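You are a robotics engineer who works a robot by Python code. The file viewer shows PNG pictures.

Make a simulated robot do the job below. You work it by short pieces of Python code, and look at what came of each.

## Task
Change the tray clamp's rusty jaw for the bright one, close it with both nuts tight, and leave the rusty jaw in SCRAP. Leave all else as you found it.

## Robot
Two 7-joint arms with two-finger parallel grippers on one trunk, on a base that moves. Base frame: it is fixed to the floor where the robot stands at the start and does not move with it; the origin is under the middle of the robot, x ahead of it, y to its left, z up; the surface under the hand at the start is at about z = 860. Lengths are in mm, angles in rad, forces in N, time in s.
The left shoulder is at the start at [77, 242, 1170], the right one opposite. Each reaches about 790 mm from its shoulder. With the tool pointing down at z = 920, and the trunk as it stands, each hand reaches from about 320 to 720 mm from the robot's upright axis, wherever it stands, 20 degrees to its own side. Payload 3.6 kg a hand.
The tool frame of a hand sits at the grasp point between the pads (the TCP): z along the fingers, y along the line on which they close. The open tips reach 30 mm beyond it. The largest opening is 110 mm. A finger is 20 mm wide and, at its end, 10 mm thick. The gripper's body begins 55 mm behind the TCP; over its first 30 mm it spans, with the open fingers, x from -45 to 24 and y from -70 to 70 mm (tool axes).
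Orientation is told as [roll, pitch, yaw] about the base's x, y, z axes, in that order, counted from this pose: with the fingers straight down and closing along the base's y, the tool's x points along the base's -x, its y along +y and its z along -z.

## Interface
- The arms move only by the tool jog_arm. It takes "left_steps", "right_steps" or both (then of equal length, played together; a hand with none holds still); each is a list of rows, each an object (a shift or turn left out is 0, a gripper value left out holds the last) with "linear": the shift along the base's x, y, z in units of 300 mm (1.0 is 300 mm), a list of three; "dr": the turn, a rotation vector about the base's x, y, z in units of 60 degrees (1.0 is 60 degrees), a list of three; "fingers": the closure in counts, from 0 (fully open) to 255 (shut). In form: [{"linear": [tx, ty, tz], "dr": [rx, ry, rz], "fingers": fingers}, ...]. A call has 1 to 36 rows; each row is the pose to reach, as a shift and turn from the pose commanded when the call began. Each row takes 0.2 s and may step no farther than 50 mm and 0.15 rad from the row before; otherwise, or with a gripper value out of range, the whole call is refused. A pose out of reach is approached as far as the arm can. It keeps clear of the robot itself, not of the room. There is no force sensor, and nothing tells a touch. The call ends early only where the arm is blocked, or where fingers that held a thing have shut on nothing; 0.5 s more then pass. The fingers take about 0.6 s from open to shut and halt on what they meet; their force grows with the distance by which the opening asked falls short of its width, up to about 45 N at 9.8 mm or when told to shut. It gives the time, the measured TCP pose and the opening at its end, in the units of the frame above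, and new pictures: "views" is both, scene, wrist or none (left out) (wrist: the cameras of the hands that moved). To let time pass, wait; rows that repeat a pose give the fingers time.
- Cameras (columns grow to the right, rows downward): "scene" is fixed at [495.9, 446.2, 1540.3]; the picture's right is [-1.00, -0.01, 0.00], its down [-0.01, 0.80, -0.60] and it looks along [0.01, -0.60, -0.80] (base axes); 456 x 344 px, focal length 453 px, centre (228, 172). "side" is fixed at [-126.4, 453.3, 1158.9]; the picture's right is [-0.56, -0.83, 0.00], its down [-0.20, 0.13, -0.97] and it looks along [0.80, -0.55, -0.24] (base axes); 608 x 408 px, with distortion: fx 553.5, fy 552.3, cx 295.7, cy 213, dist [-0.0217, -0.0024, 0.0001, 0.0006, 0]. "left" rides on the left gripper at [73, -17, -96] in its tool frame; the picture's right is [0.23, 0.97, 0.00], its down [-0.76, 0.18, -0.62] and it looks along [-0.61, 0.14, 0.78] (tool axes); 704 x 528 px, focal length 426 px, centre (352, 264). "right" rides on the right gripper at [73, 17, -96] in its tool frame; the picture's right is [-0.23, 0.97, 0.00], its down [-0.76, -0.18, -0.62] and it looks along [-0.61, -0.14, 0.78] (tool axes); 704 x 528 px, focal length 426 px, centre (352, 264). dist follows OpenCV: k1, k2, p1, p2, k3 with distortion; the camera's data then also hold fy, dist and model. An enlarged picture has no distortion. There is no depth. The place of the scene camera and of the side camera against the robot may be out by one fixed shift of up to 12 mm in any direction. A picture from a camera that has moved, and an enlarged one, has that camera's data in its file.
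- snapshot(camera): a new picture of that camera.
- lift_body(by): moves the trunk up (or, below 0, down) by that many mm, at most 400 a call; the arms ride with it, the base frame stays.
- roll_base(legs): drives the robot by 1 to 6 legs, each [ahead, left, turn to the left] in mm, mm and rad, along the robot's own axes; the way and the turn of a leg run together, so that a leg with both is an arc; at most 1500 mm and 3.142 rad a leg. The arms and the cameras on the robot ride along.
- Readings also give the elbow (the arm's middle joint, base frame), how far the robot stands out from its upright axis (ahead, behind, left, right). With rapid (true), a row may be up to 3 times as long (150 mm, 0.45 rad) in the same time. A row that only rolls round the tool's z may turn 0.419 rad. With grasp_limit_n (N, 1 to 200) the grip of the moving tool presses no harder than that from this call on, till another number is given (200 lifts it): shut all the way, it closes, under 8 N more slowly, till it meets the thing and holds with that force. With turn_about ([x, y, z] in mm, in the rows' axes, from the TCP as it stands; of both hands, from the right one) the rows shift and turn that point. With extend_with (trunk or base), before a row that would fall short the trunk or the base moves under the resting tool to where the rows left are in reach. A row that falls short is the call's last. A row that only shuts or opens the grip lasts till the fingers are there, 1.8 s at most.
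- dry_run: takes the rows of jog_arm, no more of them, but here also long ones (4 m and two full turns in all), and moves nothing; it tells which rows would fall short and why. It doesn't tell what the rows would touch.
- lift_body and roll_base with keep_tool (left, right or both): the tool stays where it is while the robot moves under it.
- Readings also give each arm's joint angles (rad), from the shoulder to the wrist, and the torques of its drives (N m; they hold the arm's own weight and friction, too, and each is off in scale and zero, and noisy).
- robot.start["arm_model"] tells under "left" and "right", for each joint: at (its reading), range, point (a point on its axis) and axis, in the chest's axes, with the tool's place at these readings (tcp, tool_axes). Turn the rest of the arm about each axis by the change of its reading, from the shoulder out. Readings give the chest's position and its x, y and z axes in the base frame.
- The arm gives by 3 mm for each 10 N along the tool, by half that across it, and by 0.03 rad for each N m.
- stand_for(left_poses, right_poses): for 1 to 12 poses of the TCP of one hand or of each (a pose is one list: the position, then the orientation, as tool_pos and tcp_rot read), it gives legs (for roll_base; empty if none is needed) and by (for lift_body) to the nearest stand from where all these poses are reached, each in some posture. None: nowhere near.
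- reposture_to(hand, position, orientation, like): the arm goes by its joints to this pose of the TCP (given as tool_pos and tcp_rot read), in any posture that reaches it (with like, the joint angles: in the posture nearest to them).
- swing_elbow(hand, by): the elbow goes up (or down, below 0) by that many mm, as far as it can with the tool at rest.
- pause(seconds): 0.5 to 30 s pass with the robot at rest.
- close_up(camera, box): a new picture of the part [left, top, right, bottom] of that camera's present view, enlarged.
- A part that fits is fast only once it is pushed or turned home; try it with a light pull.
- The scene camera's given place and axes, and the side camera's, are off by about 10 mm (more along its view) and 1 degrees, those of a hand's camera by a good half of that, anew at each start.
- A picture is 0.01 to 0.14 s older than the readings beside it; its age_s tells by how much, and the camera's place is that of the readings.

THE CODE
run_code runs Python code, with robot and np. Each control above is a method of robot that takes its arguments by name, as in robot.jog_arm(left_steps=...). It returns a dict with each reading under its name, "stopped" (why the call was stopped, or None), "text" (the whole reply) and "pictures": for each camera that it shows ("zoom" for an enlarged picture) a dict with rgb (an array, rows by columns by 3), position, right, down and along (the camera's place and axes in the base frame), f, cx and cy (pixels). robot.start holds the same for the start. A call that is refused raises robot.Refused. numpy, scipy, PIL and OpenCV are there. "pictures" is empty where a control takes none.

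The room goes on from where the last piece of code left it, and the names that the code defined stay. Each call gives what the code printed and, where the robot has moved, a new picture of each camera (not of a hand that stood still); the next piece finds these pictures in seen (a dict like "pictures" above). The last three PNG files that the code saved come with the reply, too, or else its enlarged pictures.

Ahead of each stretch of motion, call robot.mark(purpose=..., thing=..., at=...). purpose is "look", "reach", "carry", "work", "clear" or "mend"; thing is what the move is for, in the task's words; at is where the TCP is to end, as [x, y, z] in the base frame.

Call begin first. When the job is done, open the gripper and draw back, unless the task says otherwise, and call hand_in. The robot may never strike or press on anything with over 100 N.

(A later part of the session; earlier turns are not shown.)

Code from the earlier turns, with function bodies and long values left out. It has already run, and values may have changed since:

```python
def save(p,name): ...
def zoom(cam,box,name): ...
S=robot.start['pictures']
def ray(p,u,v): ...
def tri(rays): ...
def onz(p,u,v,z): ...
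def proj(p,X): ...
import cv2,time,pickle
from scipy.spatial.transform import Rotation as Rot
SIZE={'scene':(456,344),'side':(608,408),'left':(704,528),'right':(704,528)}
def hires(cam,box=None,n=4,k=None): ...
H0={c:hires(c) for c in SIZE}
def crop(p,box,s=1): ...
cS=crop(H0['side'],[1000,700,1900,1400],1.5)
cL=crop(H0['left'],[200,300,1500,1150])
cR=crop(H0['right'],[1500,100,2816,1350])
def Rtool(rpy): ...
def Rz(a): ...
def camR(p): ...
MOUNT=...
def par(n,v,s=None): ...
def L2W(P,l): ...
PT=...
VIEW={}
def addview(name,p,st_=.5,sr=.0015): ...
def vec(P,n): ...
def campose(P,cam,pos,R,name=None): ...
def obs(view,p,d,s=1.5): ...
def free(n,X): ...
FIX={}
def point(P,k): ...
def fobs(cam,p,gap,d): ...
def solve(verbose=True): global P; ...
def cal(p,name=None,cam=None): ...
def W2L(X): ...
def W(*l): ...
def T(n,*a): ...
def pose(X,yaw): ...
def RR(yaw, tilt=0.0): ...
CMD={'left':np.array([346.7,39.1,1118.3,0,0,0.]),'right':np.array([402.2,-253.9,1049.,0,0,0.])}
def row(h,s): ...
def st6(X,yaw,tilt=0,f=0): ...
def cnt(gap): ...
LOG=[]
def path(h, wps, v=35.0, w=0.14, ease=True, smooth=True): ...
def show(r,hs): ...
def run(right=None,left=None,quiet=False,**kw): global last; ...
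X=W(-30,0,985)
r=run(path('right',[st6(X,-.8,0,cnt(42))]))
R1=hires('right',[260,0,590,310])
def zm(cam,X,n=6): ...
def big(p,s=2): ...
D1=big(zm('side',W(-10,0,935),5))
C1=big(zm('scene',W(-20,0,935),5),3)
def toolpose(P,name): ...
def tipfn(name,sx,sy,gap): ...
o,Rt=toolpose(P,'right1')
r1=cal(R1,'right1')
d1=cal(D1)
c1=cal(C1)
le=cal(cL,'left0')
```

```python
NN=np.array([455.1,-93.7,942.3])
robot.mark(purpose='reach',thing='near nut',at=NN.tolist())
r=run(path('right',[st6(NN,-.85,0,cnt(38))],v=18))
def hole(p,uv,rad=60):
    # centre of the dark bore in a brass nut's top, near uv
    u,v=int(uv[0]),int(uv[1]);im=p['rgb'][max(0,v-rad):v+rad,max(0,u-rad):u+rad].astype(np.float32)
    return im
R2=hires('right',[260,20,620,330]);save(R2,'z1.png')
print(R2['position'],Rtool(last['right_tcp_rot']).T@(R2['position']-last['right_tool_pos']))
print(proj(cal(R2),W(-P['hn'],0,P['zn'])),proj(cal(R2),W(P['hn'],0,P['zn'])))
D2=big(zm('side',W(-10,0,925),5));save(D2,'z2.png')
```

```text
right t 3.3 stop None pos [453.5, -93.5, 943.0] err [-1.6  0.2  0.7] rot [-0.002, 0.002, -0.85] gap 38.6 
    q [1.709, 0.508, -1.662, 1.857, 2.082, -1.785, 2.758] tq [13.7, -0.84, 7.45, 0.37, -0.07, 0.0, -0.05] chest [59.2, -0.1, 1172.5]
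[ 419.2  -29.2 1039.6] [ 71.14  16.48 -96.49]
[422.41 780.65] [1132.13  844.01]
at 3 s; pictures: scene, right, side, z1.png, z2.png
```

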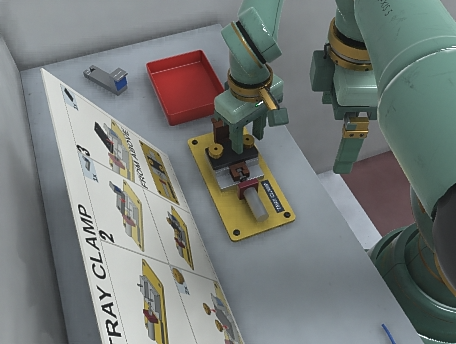

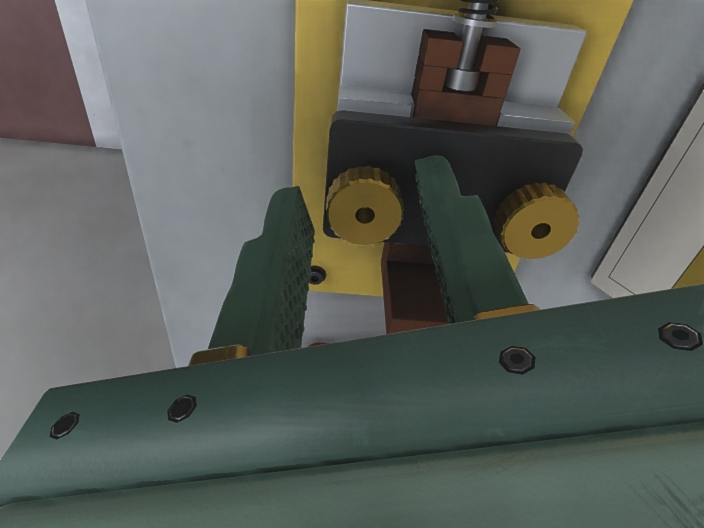

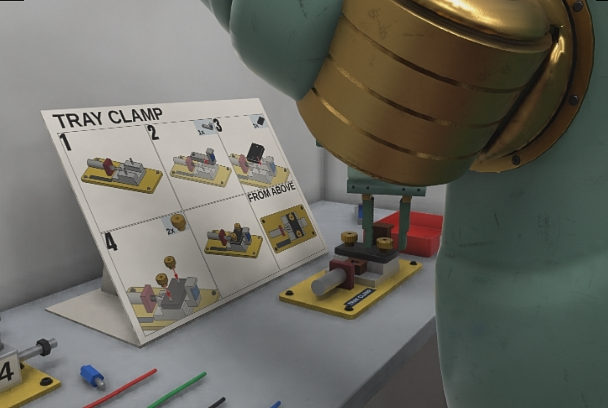

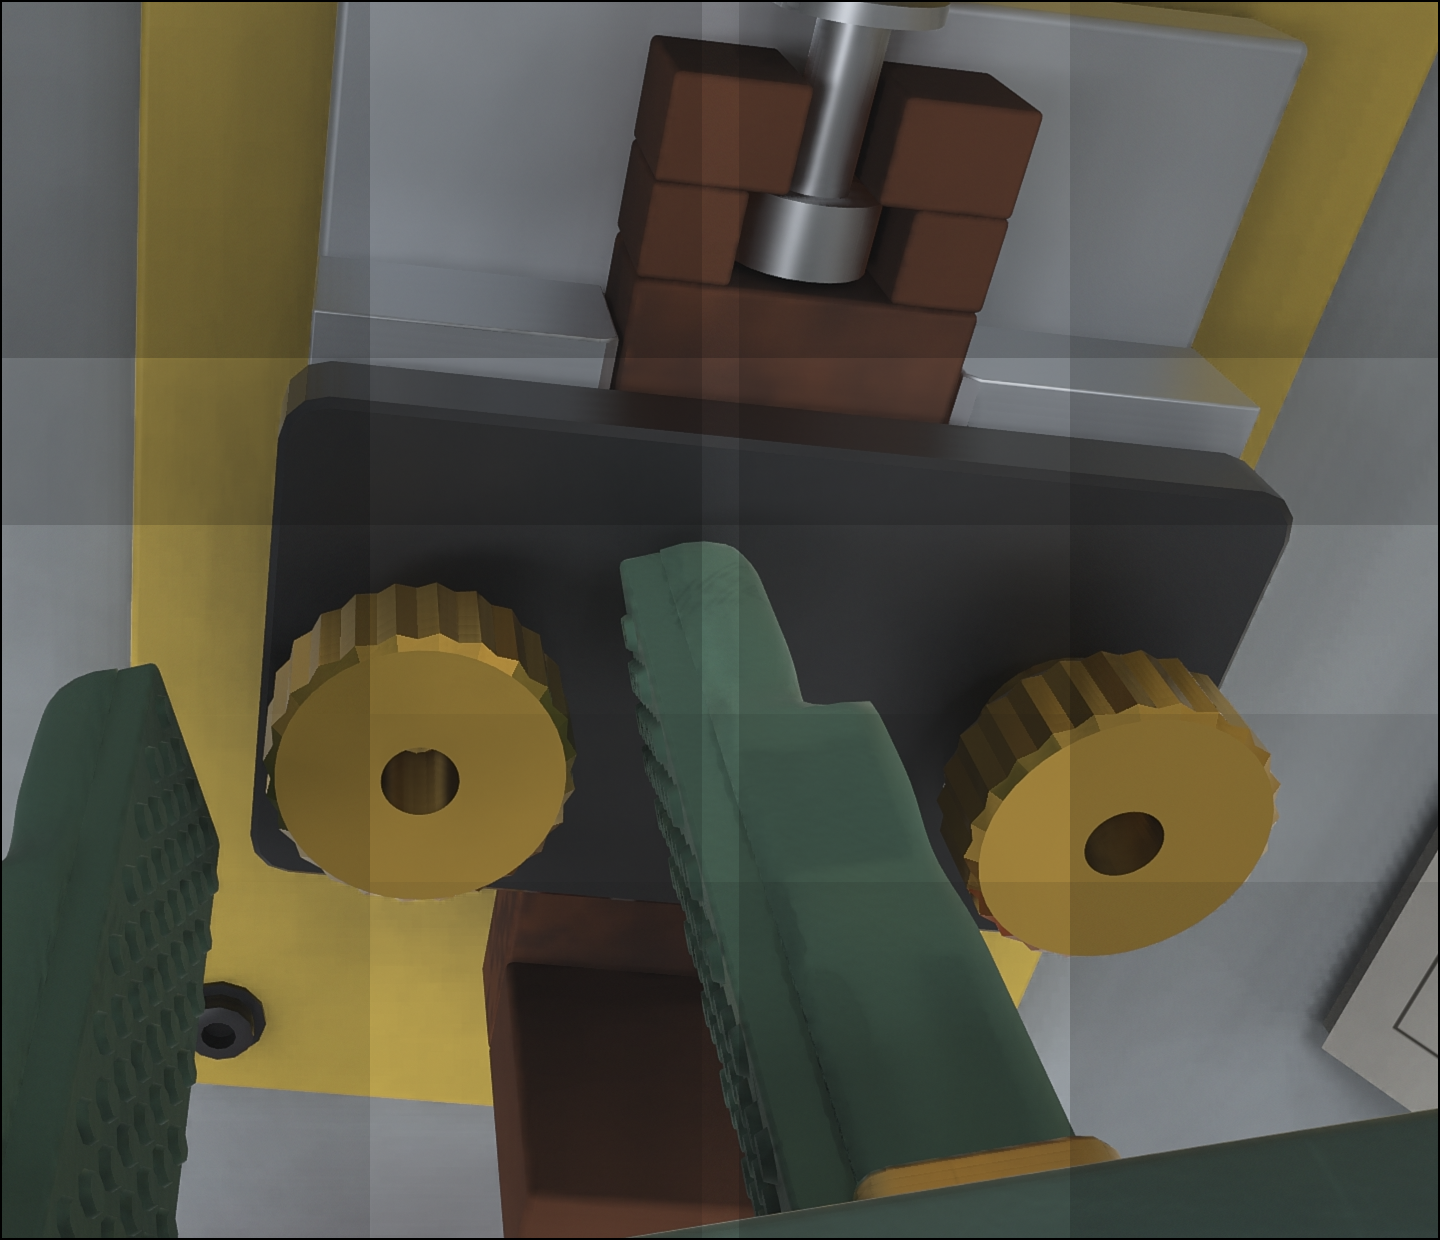

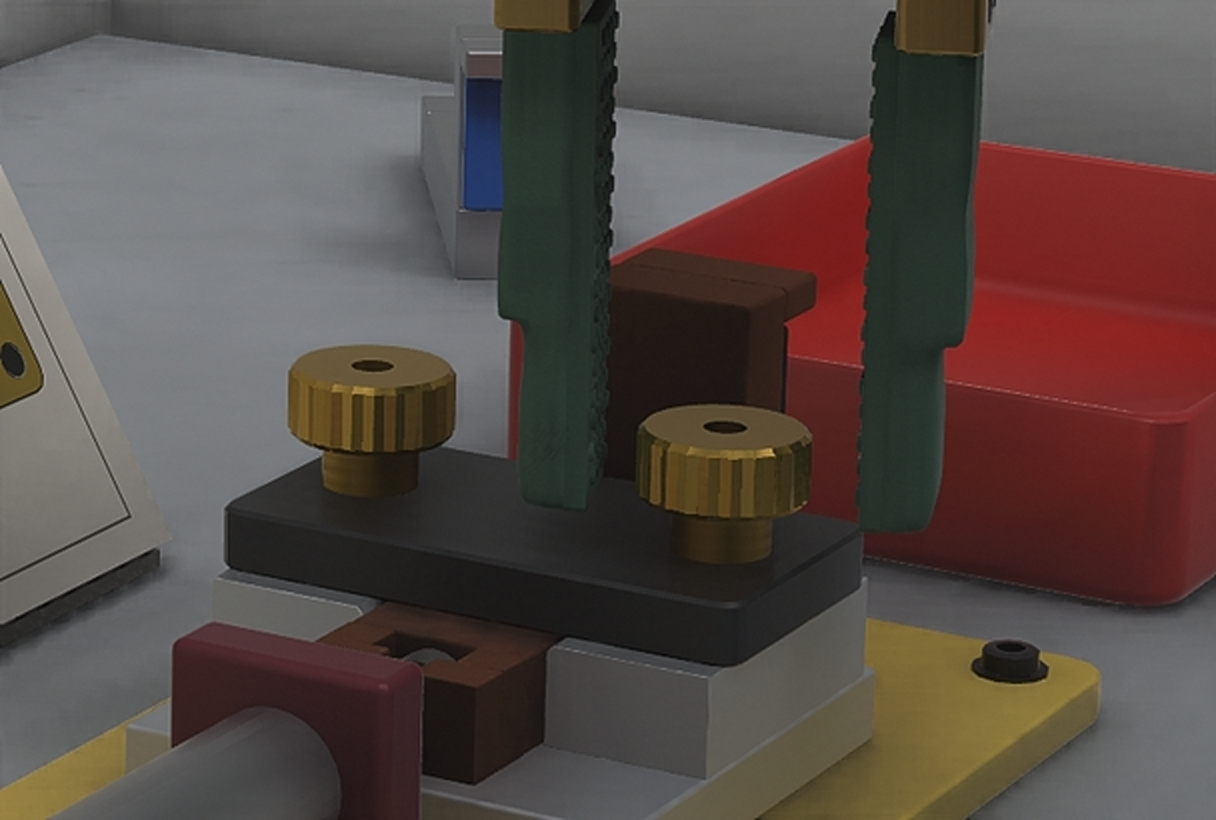

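```python
addview('right2',R2,.5)
for n,v in dict(gb=41.4,ga=27.5,zg=896.6).items(): par(n,v)
PT['gNL']=lambda P:(-P['gb'],P['ga'],P['zg']);PT['gFL']=lambda P:(P['gb'],P['ga'],P['zg'])
obs('right2',R2,dict(nutN=(420,780.5),nutF=(1124.5,843.5),bFL=(1305,55),sNR=(218.5,1035),gNL=(315,311),gFL=(1259,409)))
obs('right1',R1,dict(gNL=(323,247),gFL=(1085,369)));obs('side0',D1,dict(gNL=(709,742),gFL=(214,645)),2);obs('scene0',C1,dict(gNL=(928,833)),3);obs('right0',cR,dict(gNL=(1240,181)))
fobs('right',R2,38.2,{(1,-1):(157,663),(-1,-1):(220,843),(1,1):(621,562)})
FIX['f2a']=tipfn('right2',1,-1,38.2);FIX['f2c']=tipfn('right2',1,1,38.2)
obs('side0',D2,dict(f2a=(862,531),f2c=(587,510)),3)
sd=solve(False)
o,Rt=toolpose(P,'right2');rel=W(-P['hn'],0,P['zn'])-o;print('tool',o,'cmd',CMD['right'],'nut',W(-P['hn'],0,P['zn']),'rel',rel)
assert np.linalg.norm(rel[:2])<1.2
NN[:2]+=rel[:2]*.7
robot.mark(purpose='work',thing='near nut',at=(NN+[0,0,1]).tolist())
r=run([st6(NN,-.85,0,255)])
def spin(h,dyaw,dz=0,f=None,step=.41):
    c=CMD[h].copy();n=int(np.ceil(abs(dyaw)/step))
    if f is not None:c[5]=f
    return [c+np.array([0,0,dz,dyaw,0,0])*k/n for k in range(1,n+1)]
try:
    r=run(spin('right',5.6,1.0))
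except robot.Refused as e:
    print('refused',e)
D3=big(zm('side',W(-10,0,925),5));save(D3,'z2.png')
```

```text
res side0 f2a [-2.9 -0.4]
  fres right 1 1 [-2.5  0.7]
  fres right 1 -1 [ 1.4 -0.6]
  fres right 1 1 [-3.   0.6]
cost 43.04100764043143 138
tool [454.29 -94.8  943.57] cmd [455.1  -93.7  942.3   -0.85   0.   166.91] nut [455.02 -94.36 925.27] rel [  0.73   0.44 -18.3 ]
right t 3.9 stop None pos [454.0, -92.8, 941.9] err [-1.61  0.59 -0.4 ] rot [0.005, -0.001, -0.849] gap 24.6 
    q [1.707, 0.506, -1.662, 1.861, 2.072, -1.782, 2.761] tq [13.96, -0.52, 7.28, 1.08, -0.01, 0.06, 0.07] chest [58.9, -0.5, 1172.6]
right t 7.1 stop None pos [453.8, -94.5, 943.4] err [-1.81 -1.11  0.1 ] rot [0.004, -0.003, -1.534] gap 24.5 
    q [1.232, 0.417, -1.082, 1.859, 2.175, -2.512, -2.501] tq [13.52, -0.92, 6.51, 2.06, -0.33, -0.04, 0.09] chest [57.2, -0.6, 1173.4]
at 7 s; pictures: scene, right, side, z2.png
```

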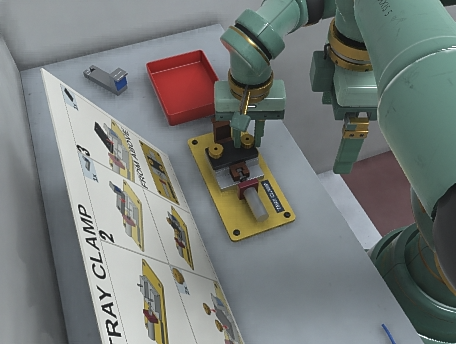

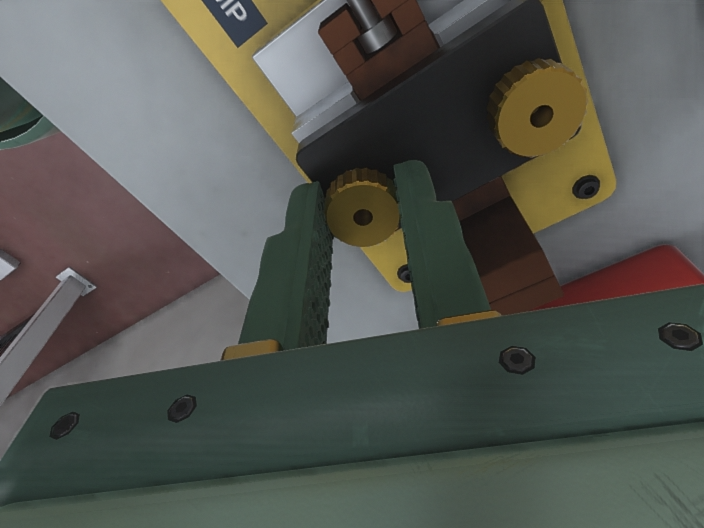

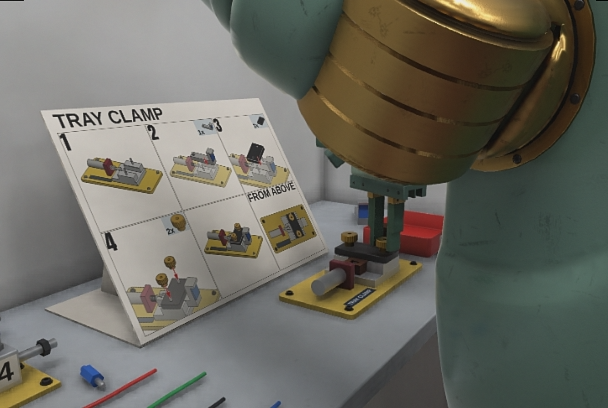

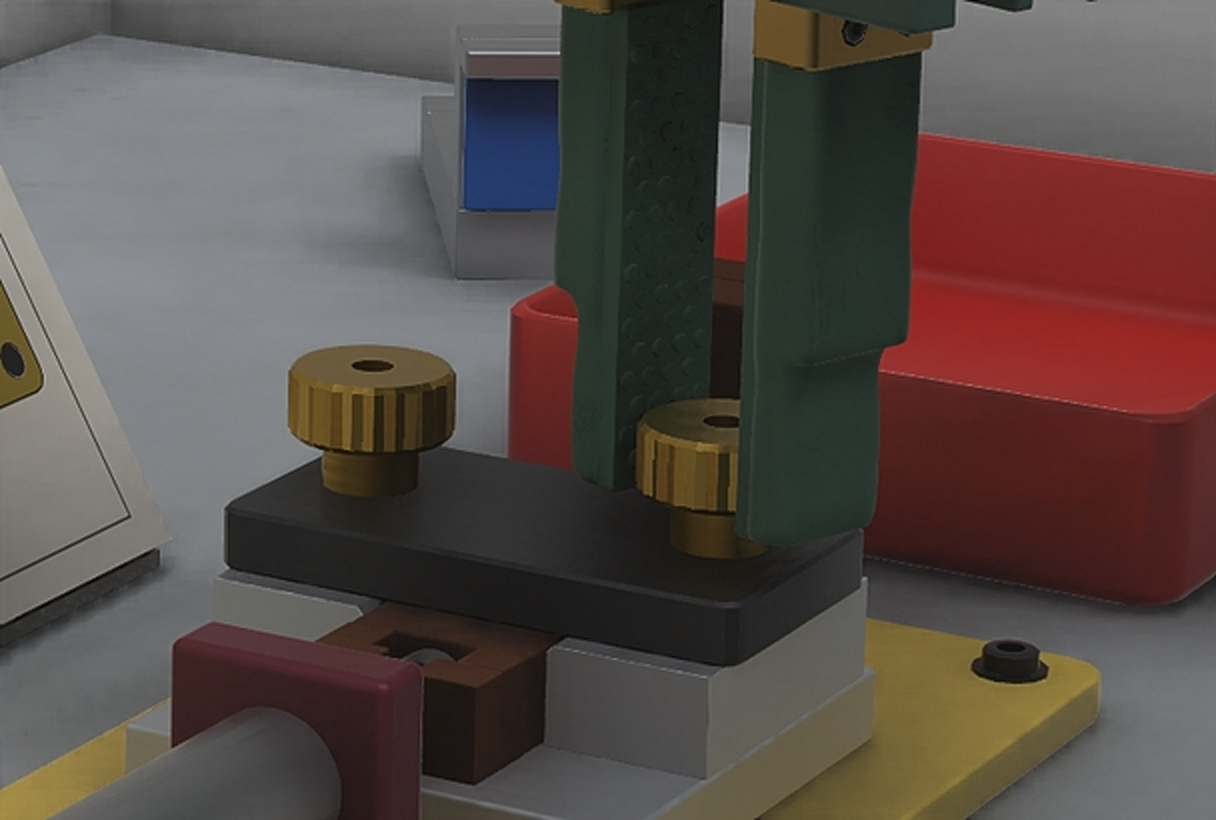

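```python
print(last['text'])
def toolnow(h):
    p=robot.snapshot(camera=h)['pictures'][h];t,Rm=MOUNT[h];Rt=camR(p)@Rm.T
    return np.array(p['position'])-Rt@t,Rt
for h in('left','right'):
    o,Rt=toolnow(h);print(h,o,o-CMD[h][:3],np.round(Rt[:,2],4).tolist())
L3=big(zm('left',W(-10,10,910),3.2));save(L3,'z1.png')
R3=hires('right',[240,20,620,300]);save(R3,'z2.png')
print([proj(cal(R3),point(P,k)) for k in('nutN','nutF','sFR','bNL','gNL')])
```

```text
time: 7.1
left_tool_pos: [346.4, 38.9, 1118.5]
left_tcp_rot: [0.0, 0.001, 0.001]
left_finger_gap: 110.1
left_joint angles: [2.321, 0.367, -1.691, 2.042, 2.632, -1.709, 2.121]
left_joint torques: [10.9, 1.74, 5.44, -2.72, 0.01, -0.03, 0.01]
left_elbow: [331.2, 326.0, 1337.1]
right_tool_pos: [453.8, -94.5, 943.4]
right_tcp_rot: [0.004, -0.003, -1.534]
right_finger_gap: 24.5
right_joint angles: [1.232, 0.417, -1.082, 1.859, 2.175, -2.512, -2.501]
right_joint torques: [13.52, -0.92, 6.51, 2.06, -0.33, -0.04, 0.09]
right_elbow: [344.6, -346.3, 1042.5]
right joints allow a turn about the tool's z of: [6.283, -0.698]
trunk travel left (down, up): [-287.0, 476.0]
robot x, y, heading: [2.6, -1.9, -0.0]
stands out: [513.0, 323.0, 384.0, 414.0]
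chest position: [57.2, -0.6, 1173.4]
chest axes: [[0.9872, 0.0001, -0.1594], [-0.0001, 1.0, 0.0001], [0.1594, -0.0001, 0.9872]]
left [ 346.62   39.29 1118.63] [-0.08  0.19  0.33] [0.0004, 0.0001, -1.0]
right [455.15 -93.92 943.38] [-0.46 -0.53  0.08] [0.0044, -0.0005, -1.0]
[array([487.05, 787.32]), array([1203.87,  388.05]), array([1398.65,  685.72]), array([ 47.68, 153.42]), array([202.88, 454.71])]
at 7 s; pictures: z1.png, z2.png
```

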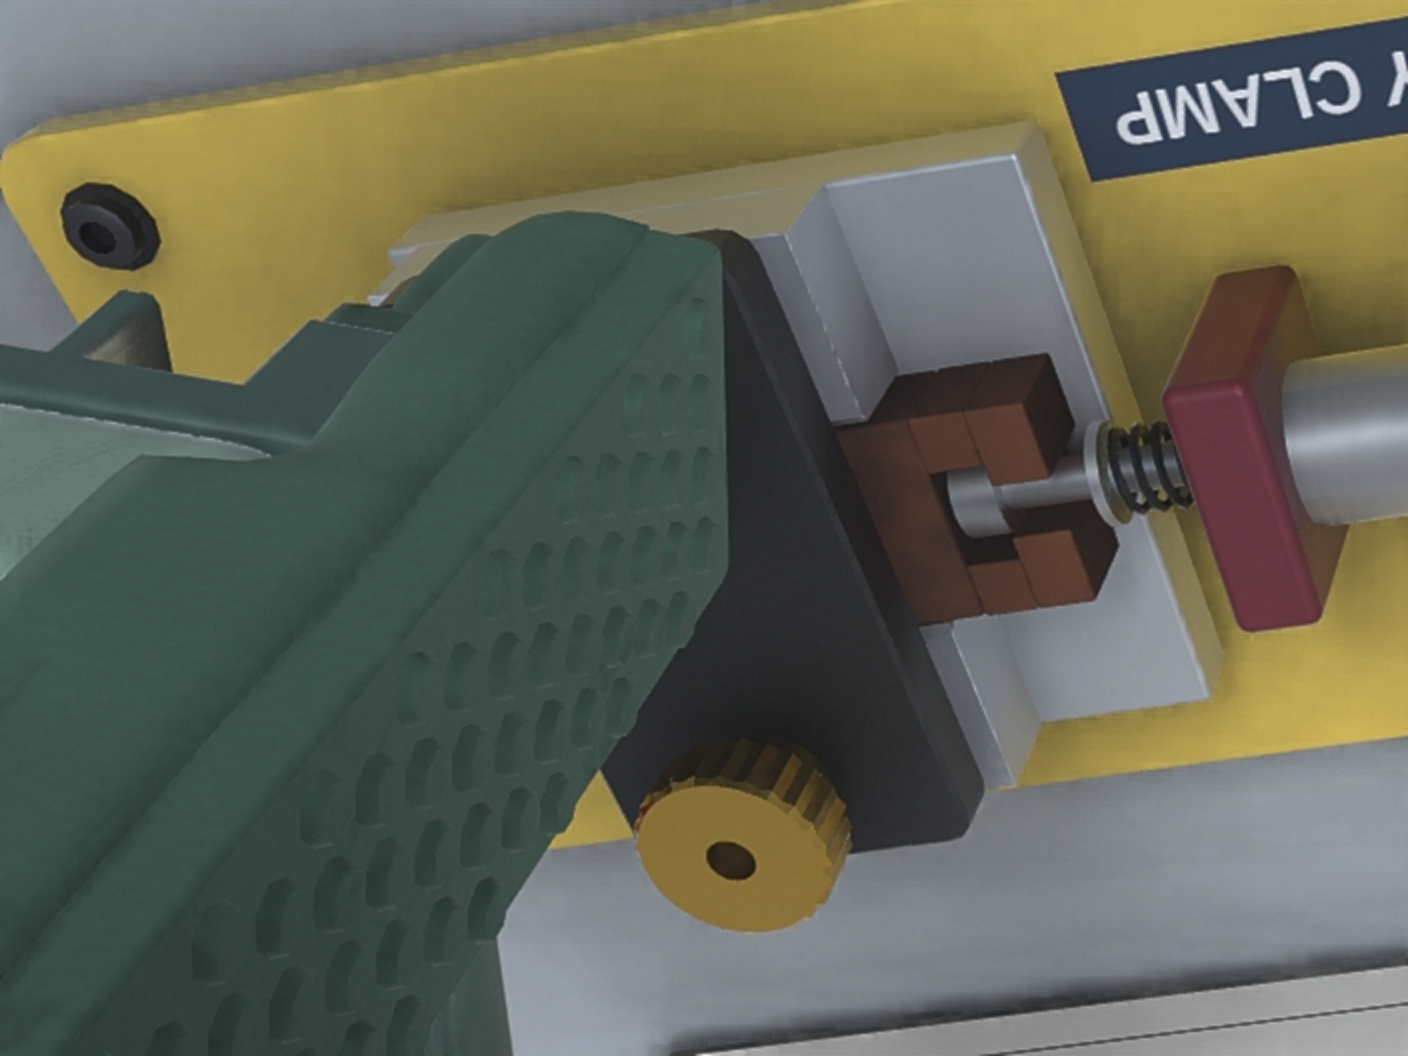

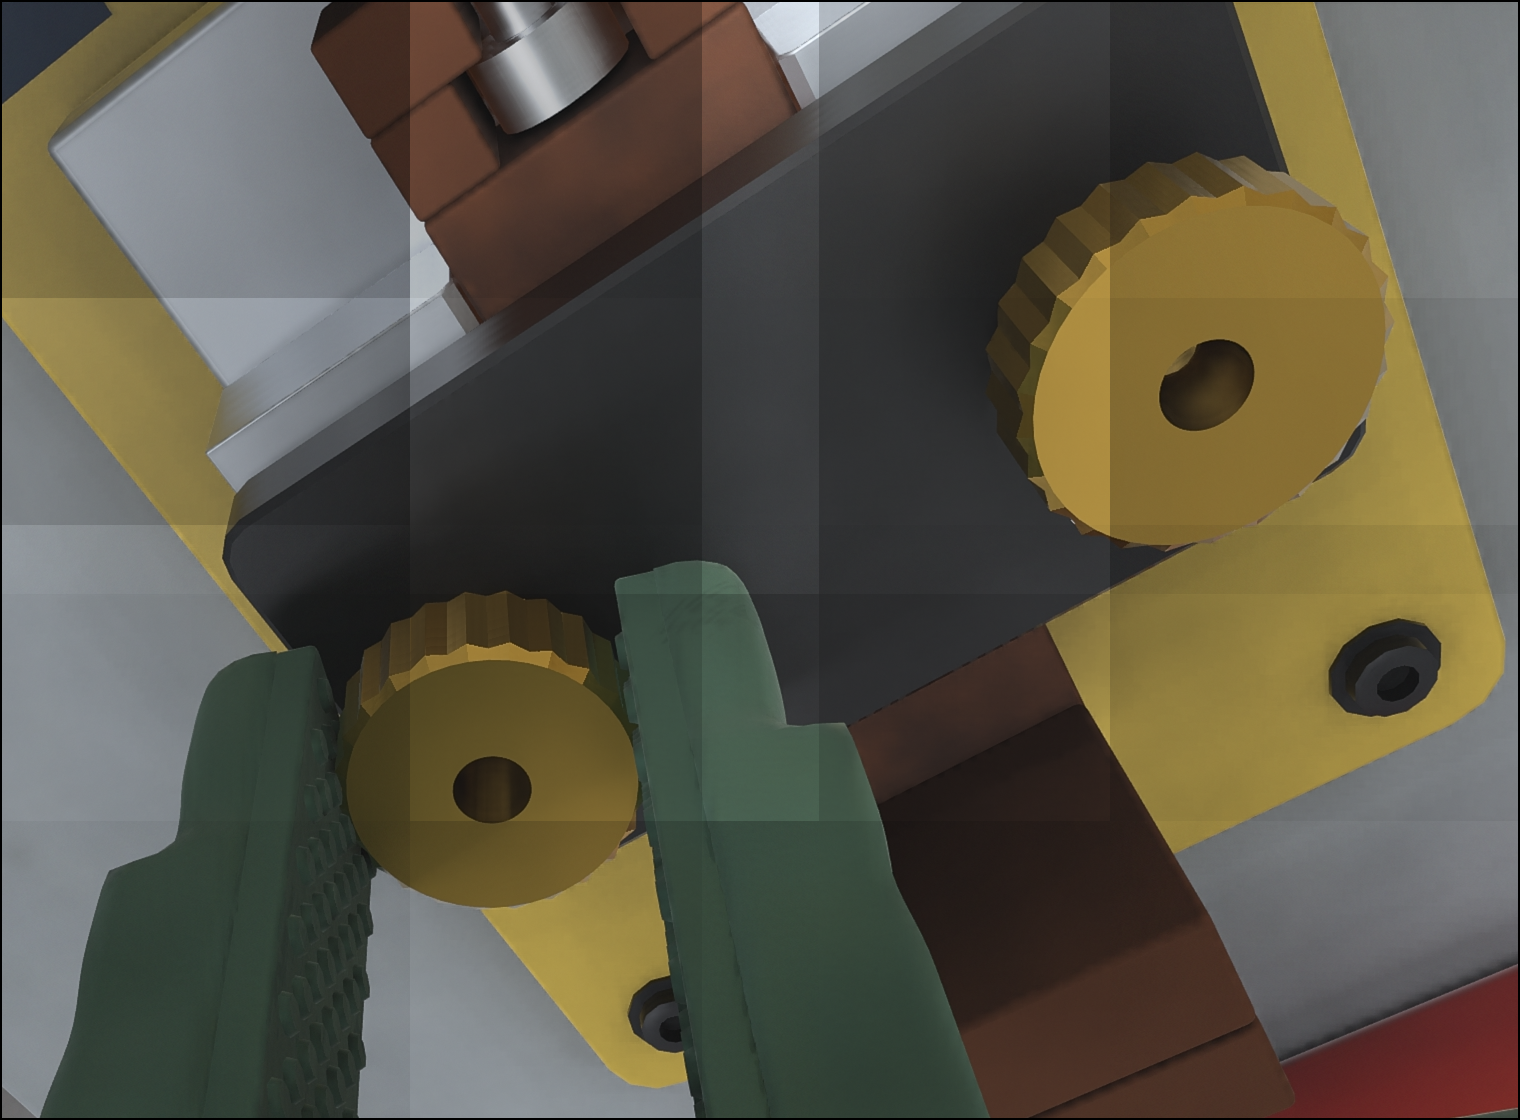

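```python
addview('right3',R3,.5)
obs('right3',R3,dict(nutF=(1206.5,385),bNL=(53,151),sFR=(1398,683.5),gNL=(208,454)))
def brass(im):
    hsv=cv2.cvtColor(cv2.GaussianBlur(im,(0,0),1),cv2.COLOR_RGB2HSV)
    return (hsv[...,0]>=14)&(hsv[...,0]<=32)&(hsv[...,1]>110)&(hsv[...,2]>35)
def nuttop(p,b):
    q=cal(p);u,v=proj(q,W(b,0,P['zn']));m=brass(p['rgb']);u=int(u);v=int(v)
    return np.array([np.argmax(m[v-150:v+40,c])+v-150 for c in range(u-50,u-5)])
def rise(p,b):
    q=cal(p);s=(proj(q,W(b,0,P['zn']))-proj(q,W(b,0,P['zn']+1)))[1]
    return np.mean(np.sort(nuttop(D2,b)-nuttop(p,b))[10:-10])/s
_p=cal(dict(S['side'],cam='side'))
def sidepic():
    return big(dict(robot.close_up(camera='side',box=SB)['pictures']['zoom'],cam='side'))
u,v=proj(_p,W(-10,0,925));SB=[int(round(x)) for x in(u-60.8,v-40.8,u+60.8,v+40.8)]
D=sidepic();print(D['cx'],D2['cx'],D['cy'],D2['cy'],D['f'],D2['f'],rise(D,-30))
Y0,Y1=-.8,4.7
def stroke(h,xy,z0,ya,yb,dz,gap=35,f=255,**kw):
    c=CMD[h].copy();rows=[]
    c[5]=cnt(gap);rows.append(c.copy())
    e=st6([xy[0],xy[1],z0],ya,0,cnt(gap));n=int(np.ceil(abs(e[3]-c[3])/.41))
    rows+=[c+(e-c)*k/n for k in range(1,n+1)]
    e[5]=f;rows.append(e.copy());n=int(np.ceil(abs(yb-ya)/.41))
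    rows+=[e+np.array([0,0,dz,yb-ya,0,0])*k/n for k in range(1,n+1)]
    return run(**{h:rows},**kw)
NN=np.array([455.4,-93.9,942.3]);up=.89
robot.mark(purpose='work',thing='near nut',at=(NN+[0,0,3]).tolist())
r=stroke('right',NN,NN[2]+up,Y0,Y1,.875+1.5);up+=.875
D=sidepic();save(D,'z2.png');print('rise',rise(D,-30),'expected',up,r['right_elbow'],toolnow('right')[0])
```

```text
-162.8 -162.8 160.0 160.0 5511.6 5511.6 -0.12976982670957252
right t 14.3 stop None pos [455.4, -93.3, 944.3] err [ 0.    0.6  -1.26] rot [-0.002, -0.004, -1.583] gap 24.7 
    q [1.246, 0.419, -1.093, 1.854, 2.187, -2.505, -2.452] tq [15.08, -0.3, 7.41, 2.81, -0.29, -0.19, -0.11] chest [58.2, -0.1, 1173.5]
rise 0.40166851124391495 expected 1.7650000000000001 [344.3, -344.6, 1046.7] [454.75 -94.22 944.72]
at 14 s; pictures: scene, side, z2.png
```

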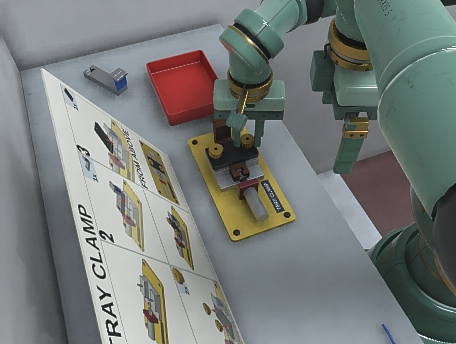

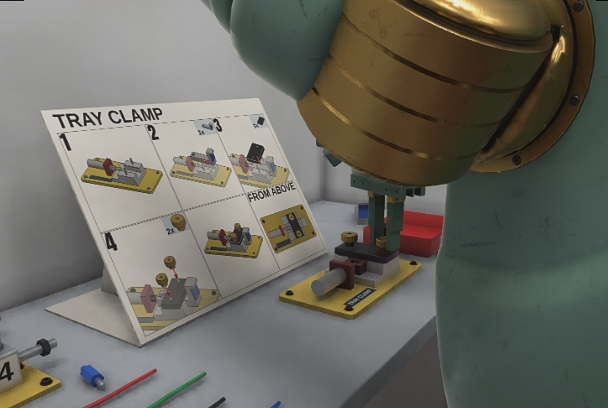

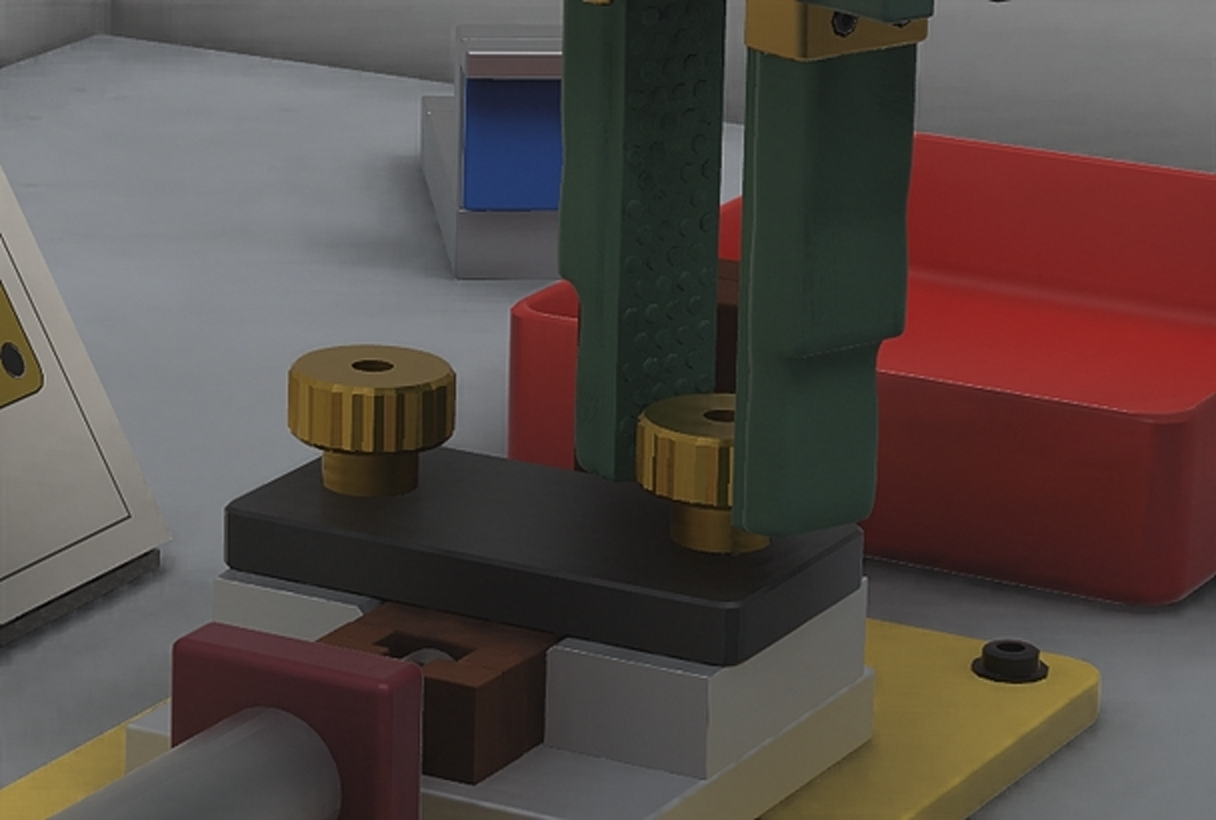

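```python
def nutfoot(p,b):
    q=cal(p);u,v=proj(q,W(b,0,P['zn']-17));m=brass(p['rgb']);u=int(u);v=int(v)
    return np.array([v+30-np.argmax(m[v+30:v-150:-1,c]) for c in range(u-40,u-18)])
def rise(p,b):
    q=cal(p);s=(proj(q,W(b,0,P['zn']-17))-proj(q,W(b,0,P['zn']-16)))[1]
    return np.mean(np.sort(nutfoot(D2,b)-nutfoot(p,b))[4:-4])/s
print(rise(D3,-30),rise(D,-30))
assert abs(rise(D,-30)-1.76)<.4
for i in range(3):
    robot.mark(purpose='work',thing='near nut',at=(NN+[0,0,up+2.4]).tolist())
    r=stroke('right',NN,NN[2]+up,Y0,Y1,.875+1.5);up+=.875
    D=sidepic();save(D,f'z{i+1}.png');h_=rise(D,-30);print('rise',h_,'expected',up,r['right_elbow'],toolnow('right')[0]-CMD['right'][:3])
    if abs(h_-up)>.5: break
```

```text
0.7802178660875826 1.6830413968460711
right t 21.7 stop None pos [453.5, -94.3, 945.0] err [-1.9  -0.4  -1.44] rot [-0.001, -0.001, -1.577] gap 24.2 
    q [1.248, 0.422, -1.089, 1.859, 2.19, -2.506, -2.454] tq [15.72, 0.48, 8.18, 2.96, -0.65, -0.38, -0.02] chest [58.5, -0.1, 1173.1]
rise 2.5747189580890226 expected 2.64 [342.5, -341.8, 1038.8] [-0.72 -1.05 -0.92]
right t 29.0 stop None pos [454.6, -93.4, 944.8] err [-0.8   0.5  -2.51] rot [-0.001, -0.001, -1.579] gap 24.4 
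    q [1.255, 0.426, -1.1, 1.861, 2.185, -2.491, -2.461] tq [14.66, -0.19, 7.91, 3.25, -0.08, -0.01, 0.0] chest [58.3, -0.4, 1174.2]
rise 3.3995207022387524 expected 3.515 [344.5, -348.5, 1048.7] [-0.04 -0.73 -1.59]
right t 36.4 stop None pos [454.4, -93.2, 947.4] err [-1.    0.7  -0.79] rot [0.0, -0.001, -1.585] gap 24.0 
    q [1.253, 0.424, -1.089, 1.862, 2.196, -2.505, -2.449] tq [13.94, -0.25, 6.4, 2.6, -0.1, 0.1, 0.05] chest [58.4, -0.6, 1174.0]
rise 4.9153725563517705 expected 4.390000000000001 [347.8, -344.6, 1045.0] [ 0.29  0.36 -0.46]
at 36 s; pictures: scene, right, side, z1.png, z2.png, z3.png
```

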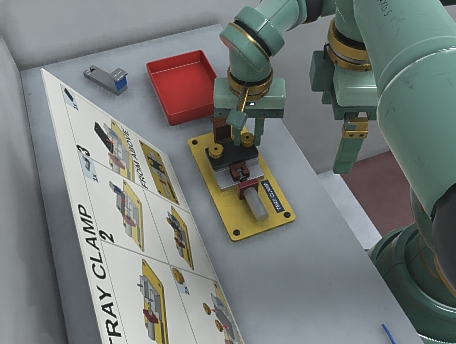

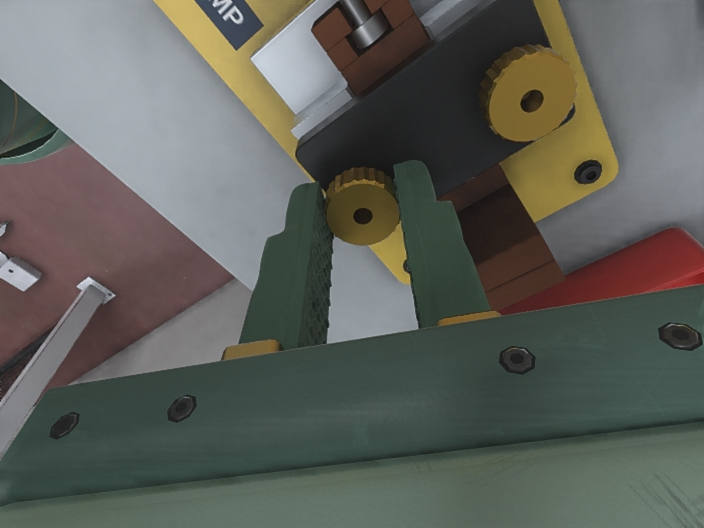

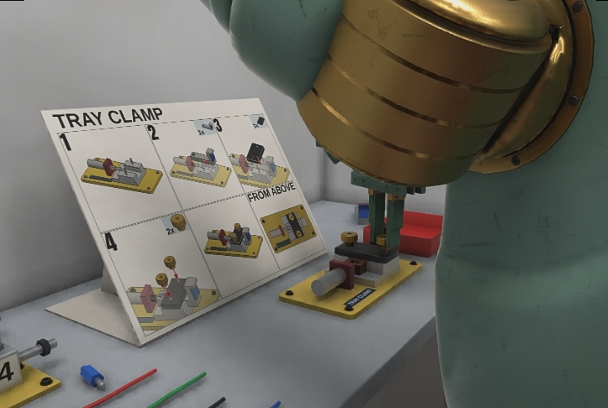

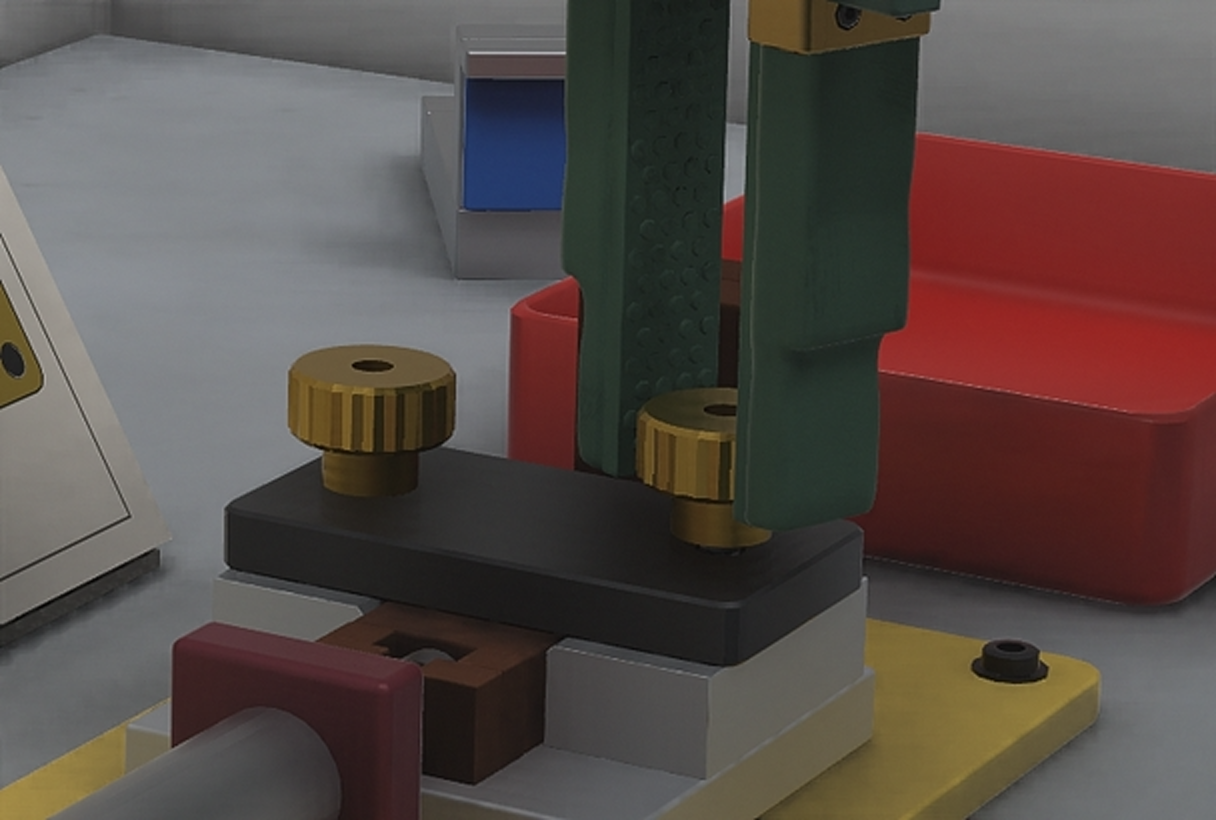

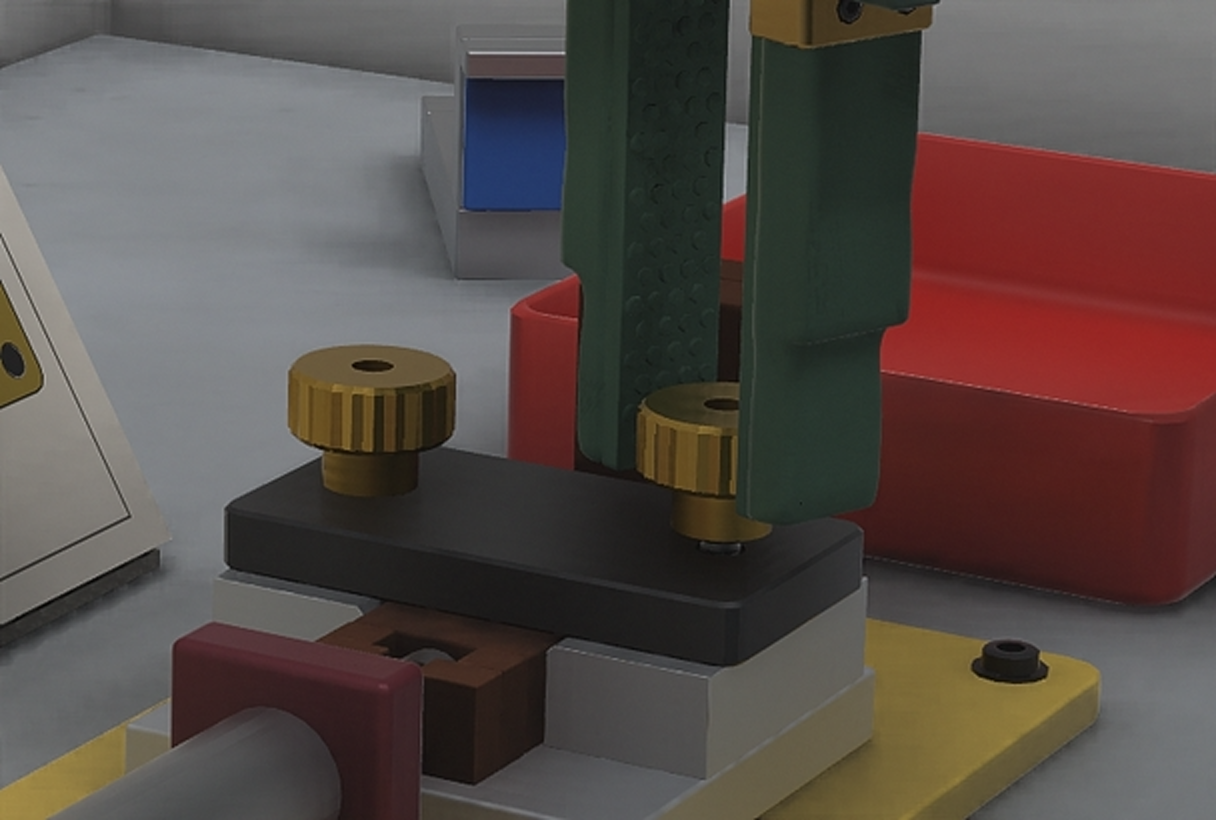

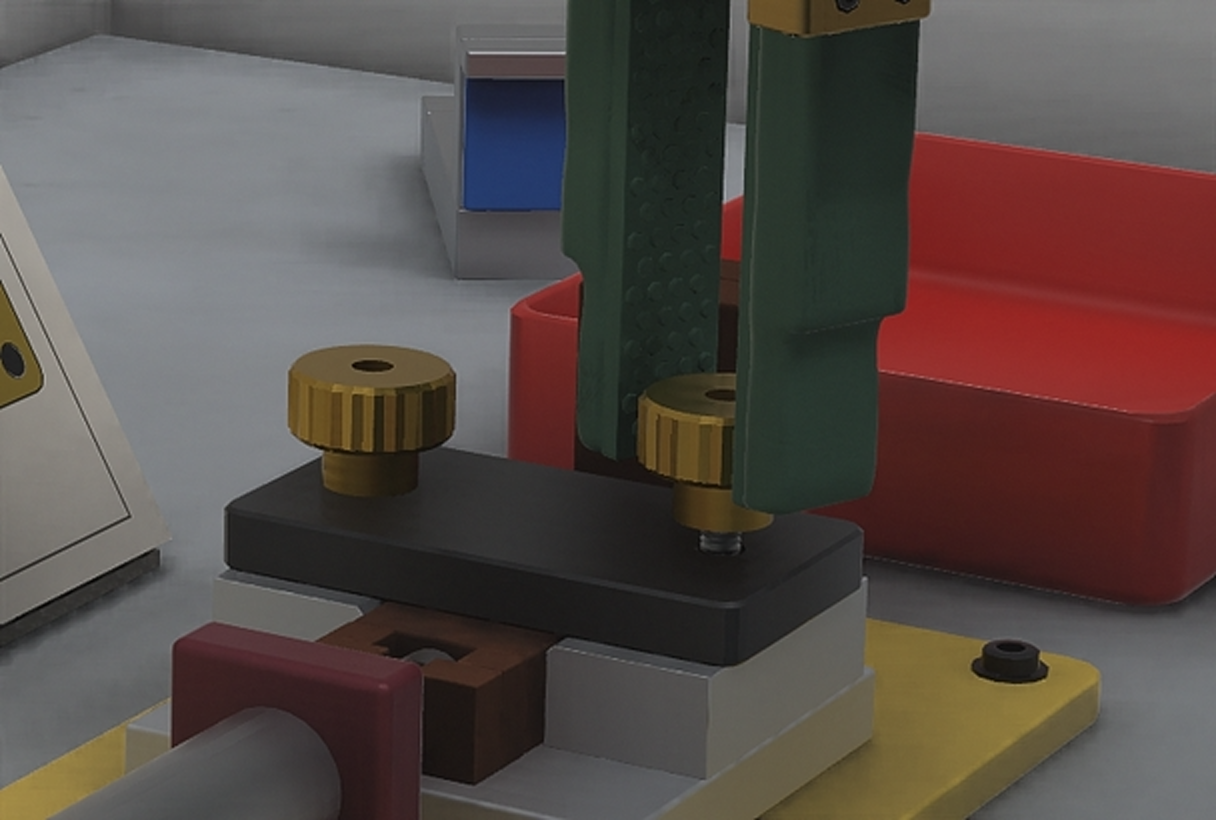

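```python
d2=cal(D2)
def zof(p,uv,xy):
    o,d=ray(p,*uv);t=np.dot(np.array(xy[:2])-o[:2],d[:2])/np.dot(d[:2],d[:2]);return (o+t*d)[2]
dirc=(d2['position']-W(-30,0,900))[:2];dirc/=np.linalg.norm(dirc)
print('nut foot z',zof(d2,(722,562),W(-P['hn'],0,0)[:2]+dirc*7.3),'top',P['zn'])
sd_=cal(cS);sc=cal(H0['scene'])
T('bright bottom',(sc,474,382),(sd_,648,298))
top=onz(sd_,400,786,P['zp']);print('plate edge',W2L(top),'bottom',zof(sd_,(400,816),top))
SN=W(-96,15,0);SF=W(-96,-40,0)
robot.mark(purpose='carry',thing='near nut',at=[SN[0],SN[1],897])
c=CMD['right'].copy()
r=run([c+[0,0,z,0,0,0] for z in(2,5,10,18)])
D=sidepic();save(D,'z1.png');print(toolnow('right')[0]-CMD['right'][:3])
R4=big(zm('right',(362,190),4));save(R4,'z2.png')
```

```text
nut foot z 906.722831985278 top 925.2687590611874
bright bottom [ 722.95 -269.18  862.05] local [ 152.38 -263.05  862.05] [0.4, 0.4]
plate edge [ -6.09 151.2  869.32] bottom 862.2879276946333
right t 37.6 stop None pos [454.3, -94.6, 966.0] err [-1.1  -0.7  -0.19] rot [0.002, -0.001, -1.586] gap 24.0 
    q [1.318, 0.433, -1.11, 1.868, 2.255, -2.499, -2.423] tq [13.6, -0.48, 6.48, 1.83, -0.04, 0.01, -0.07] chest [58.3, -0.5, 1174.1]
[ 0.12 -0.97  0.06]
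at 38 s; pictures: scene, right, side, z1.png, z2.png
```

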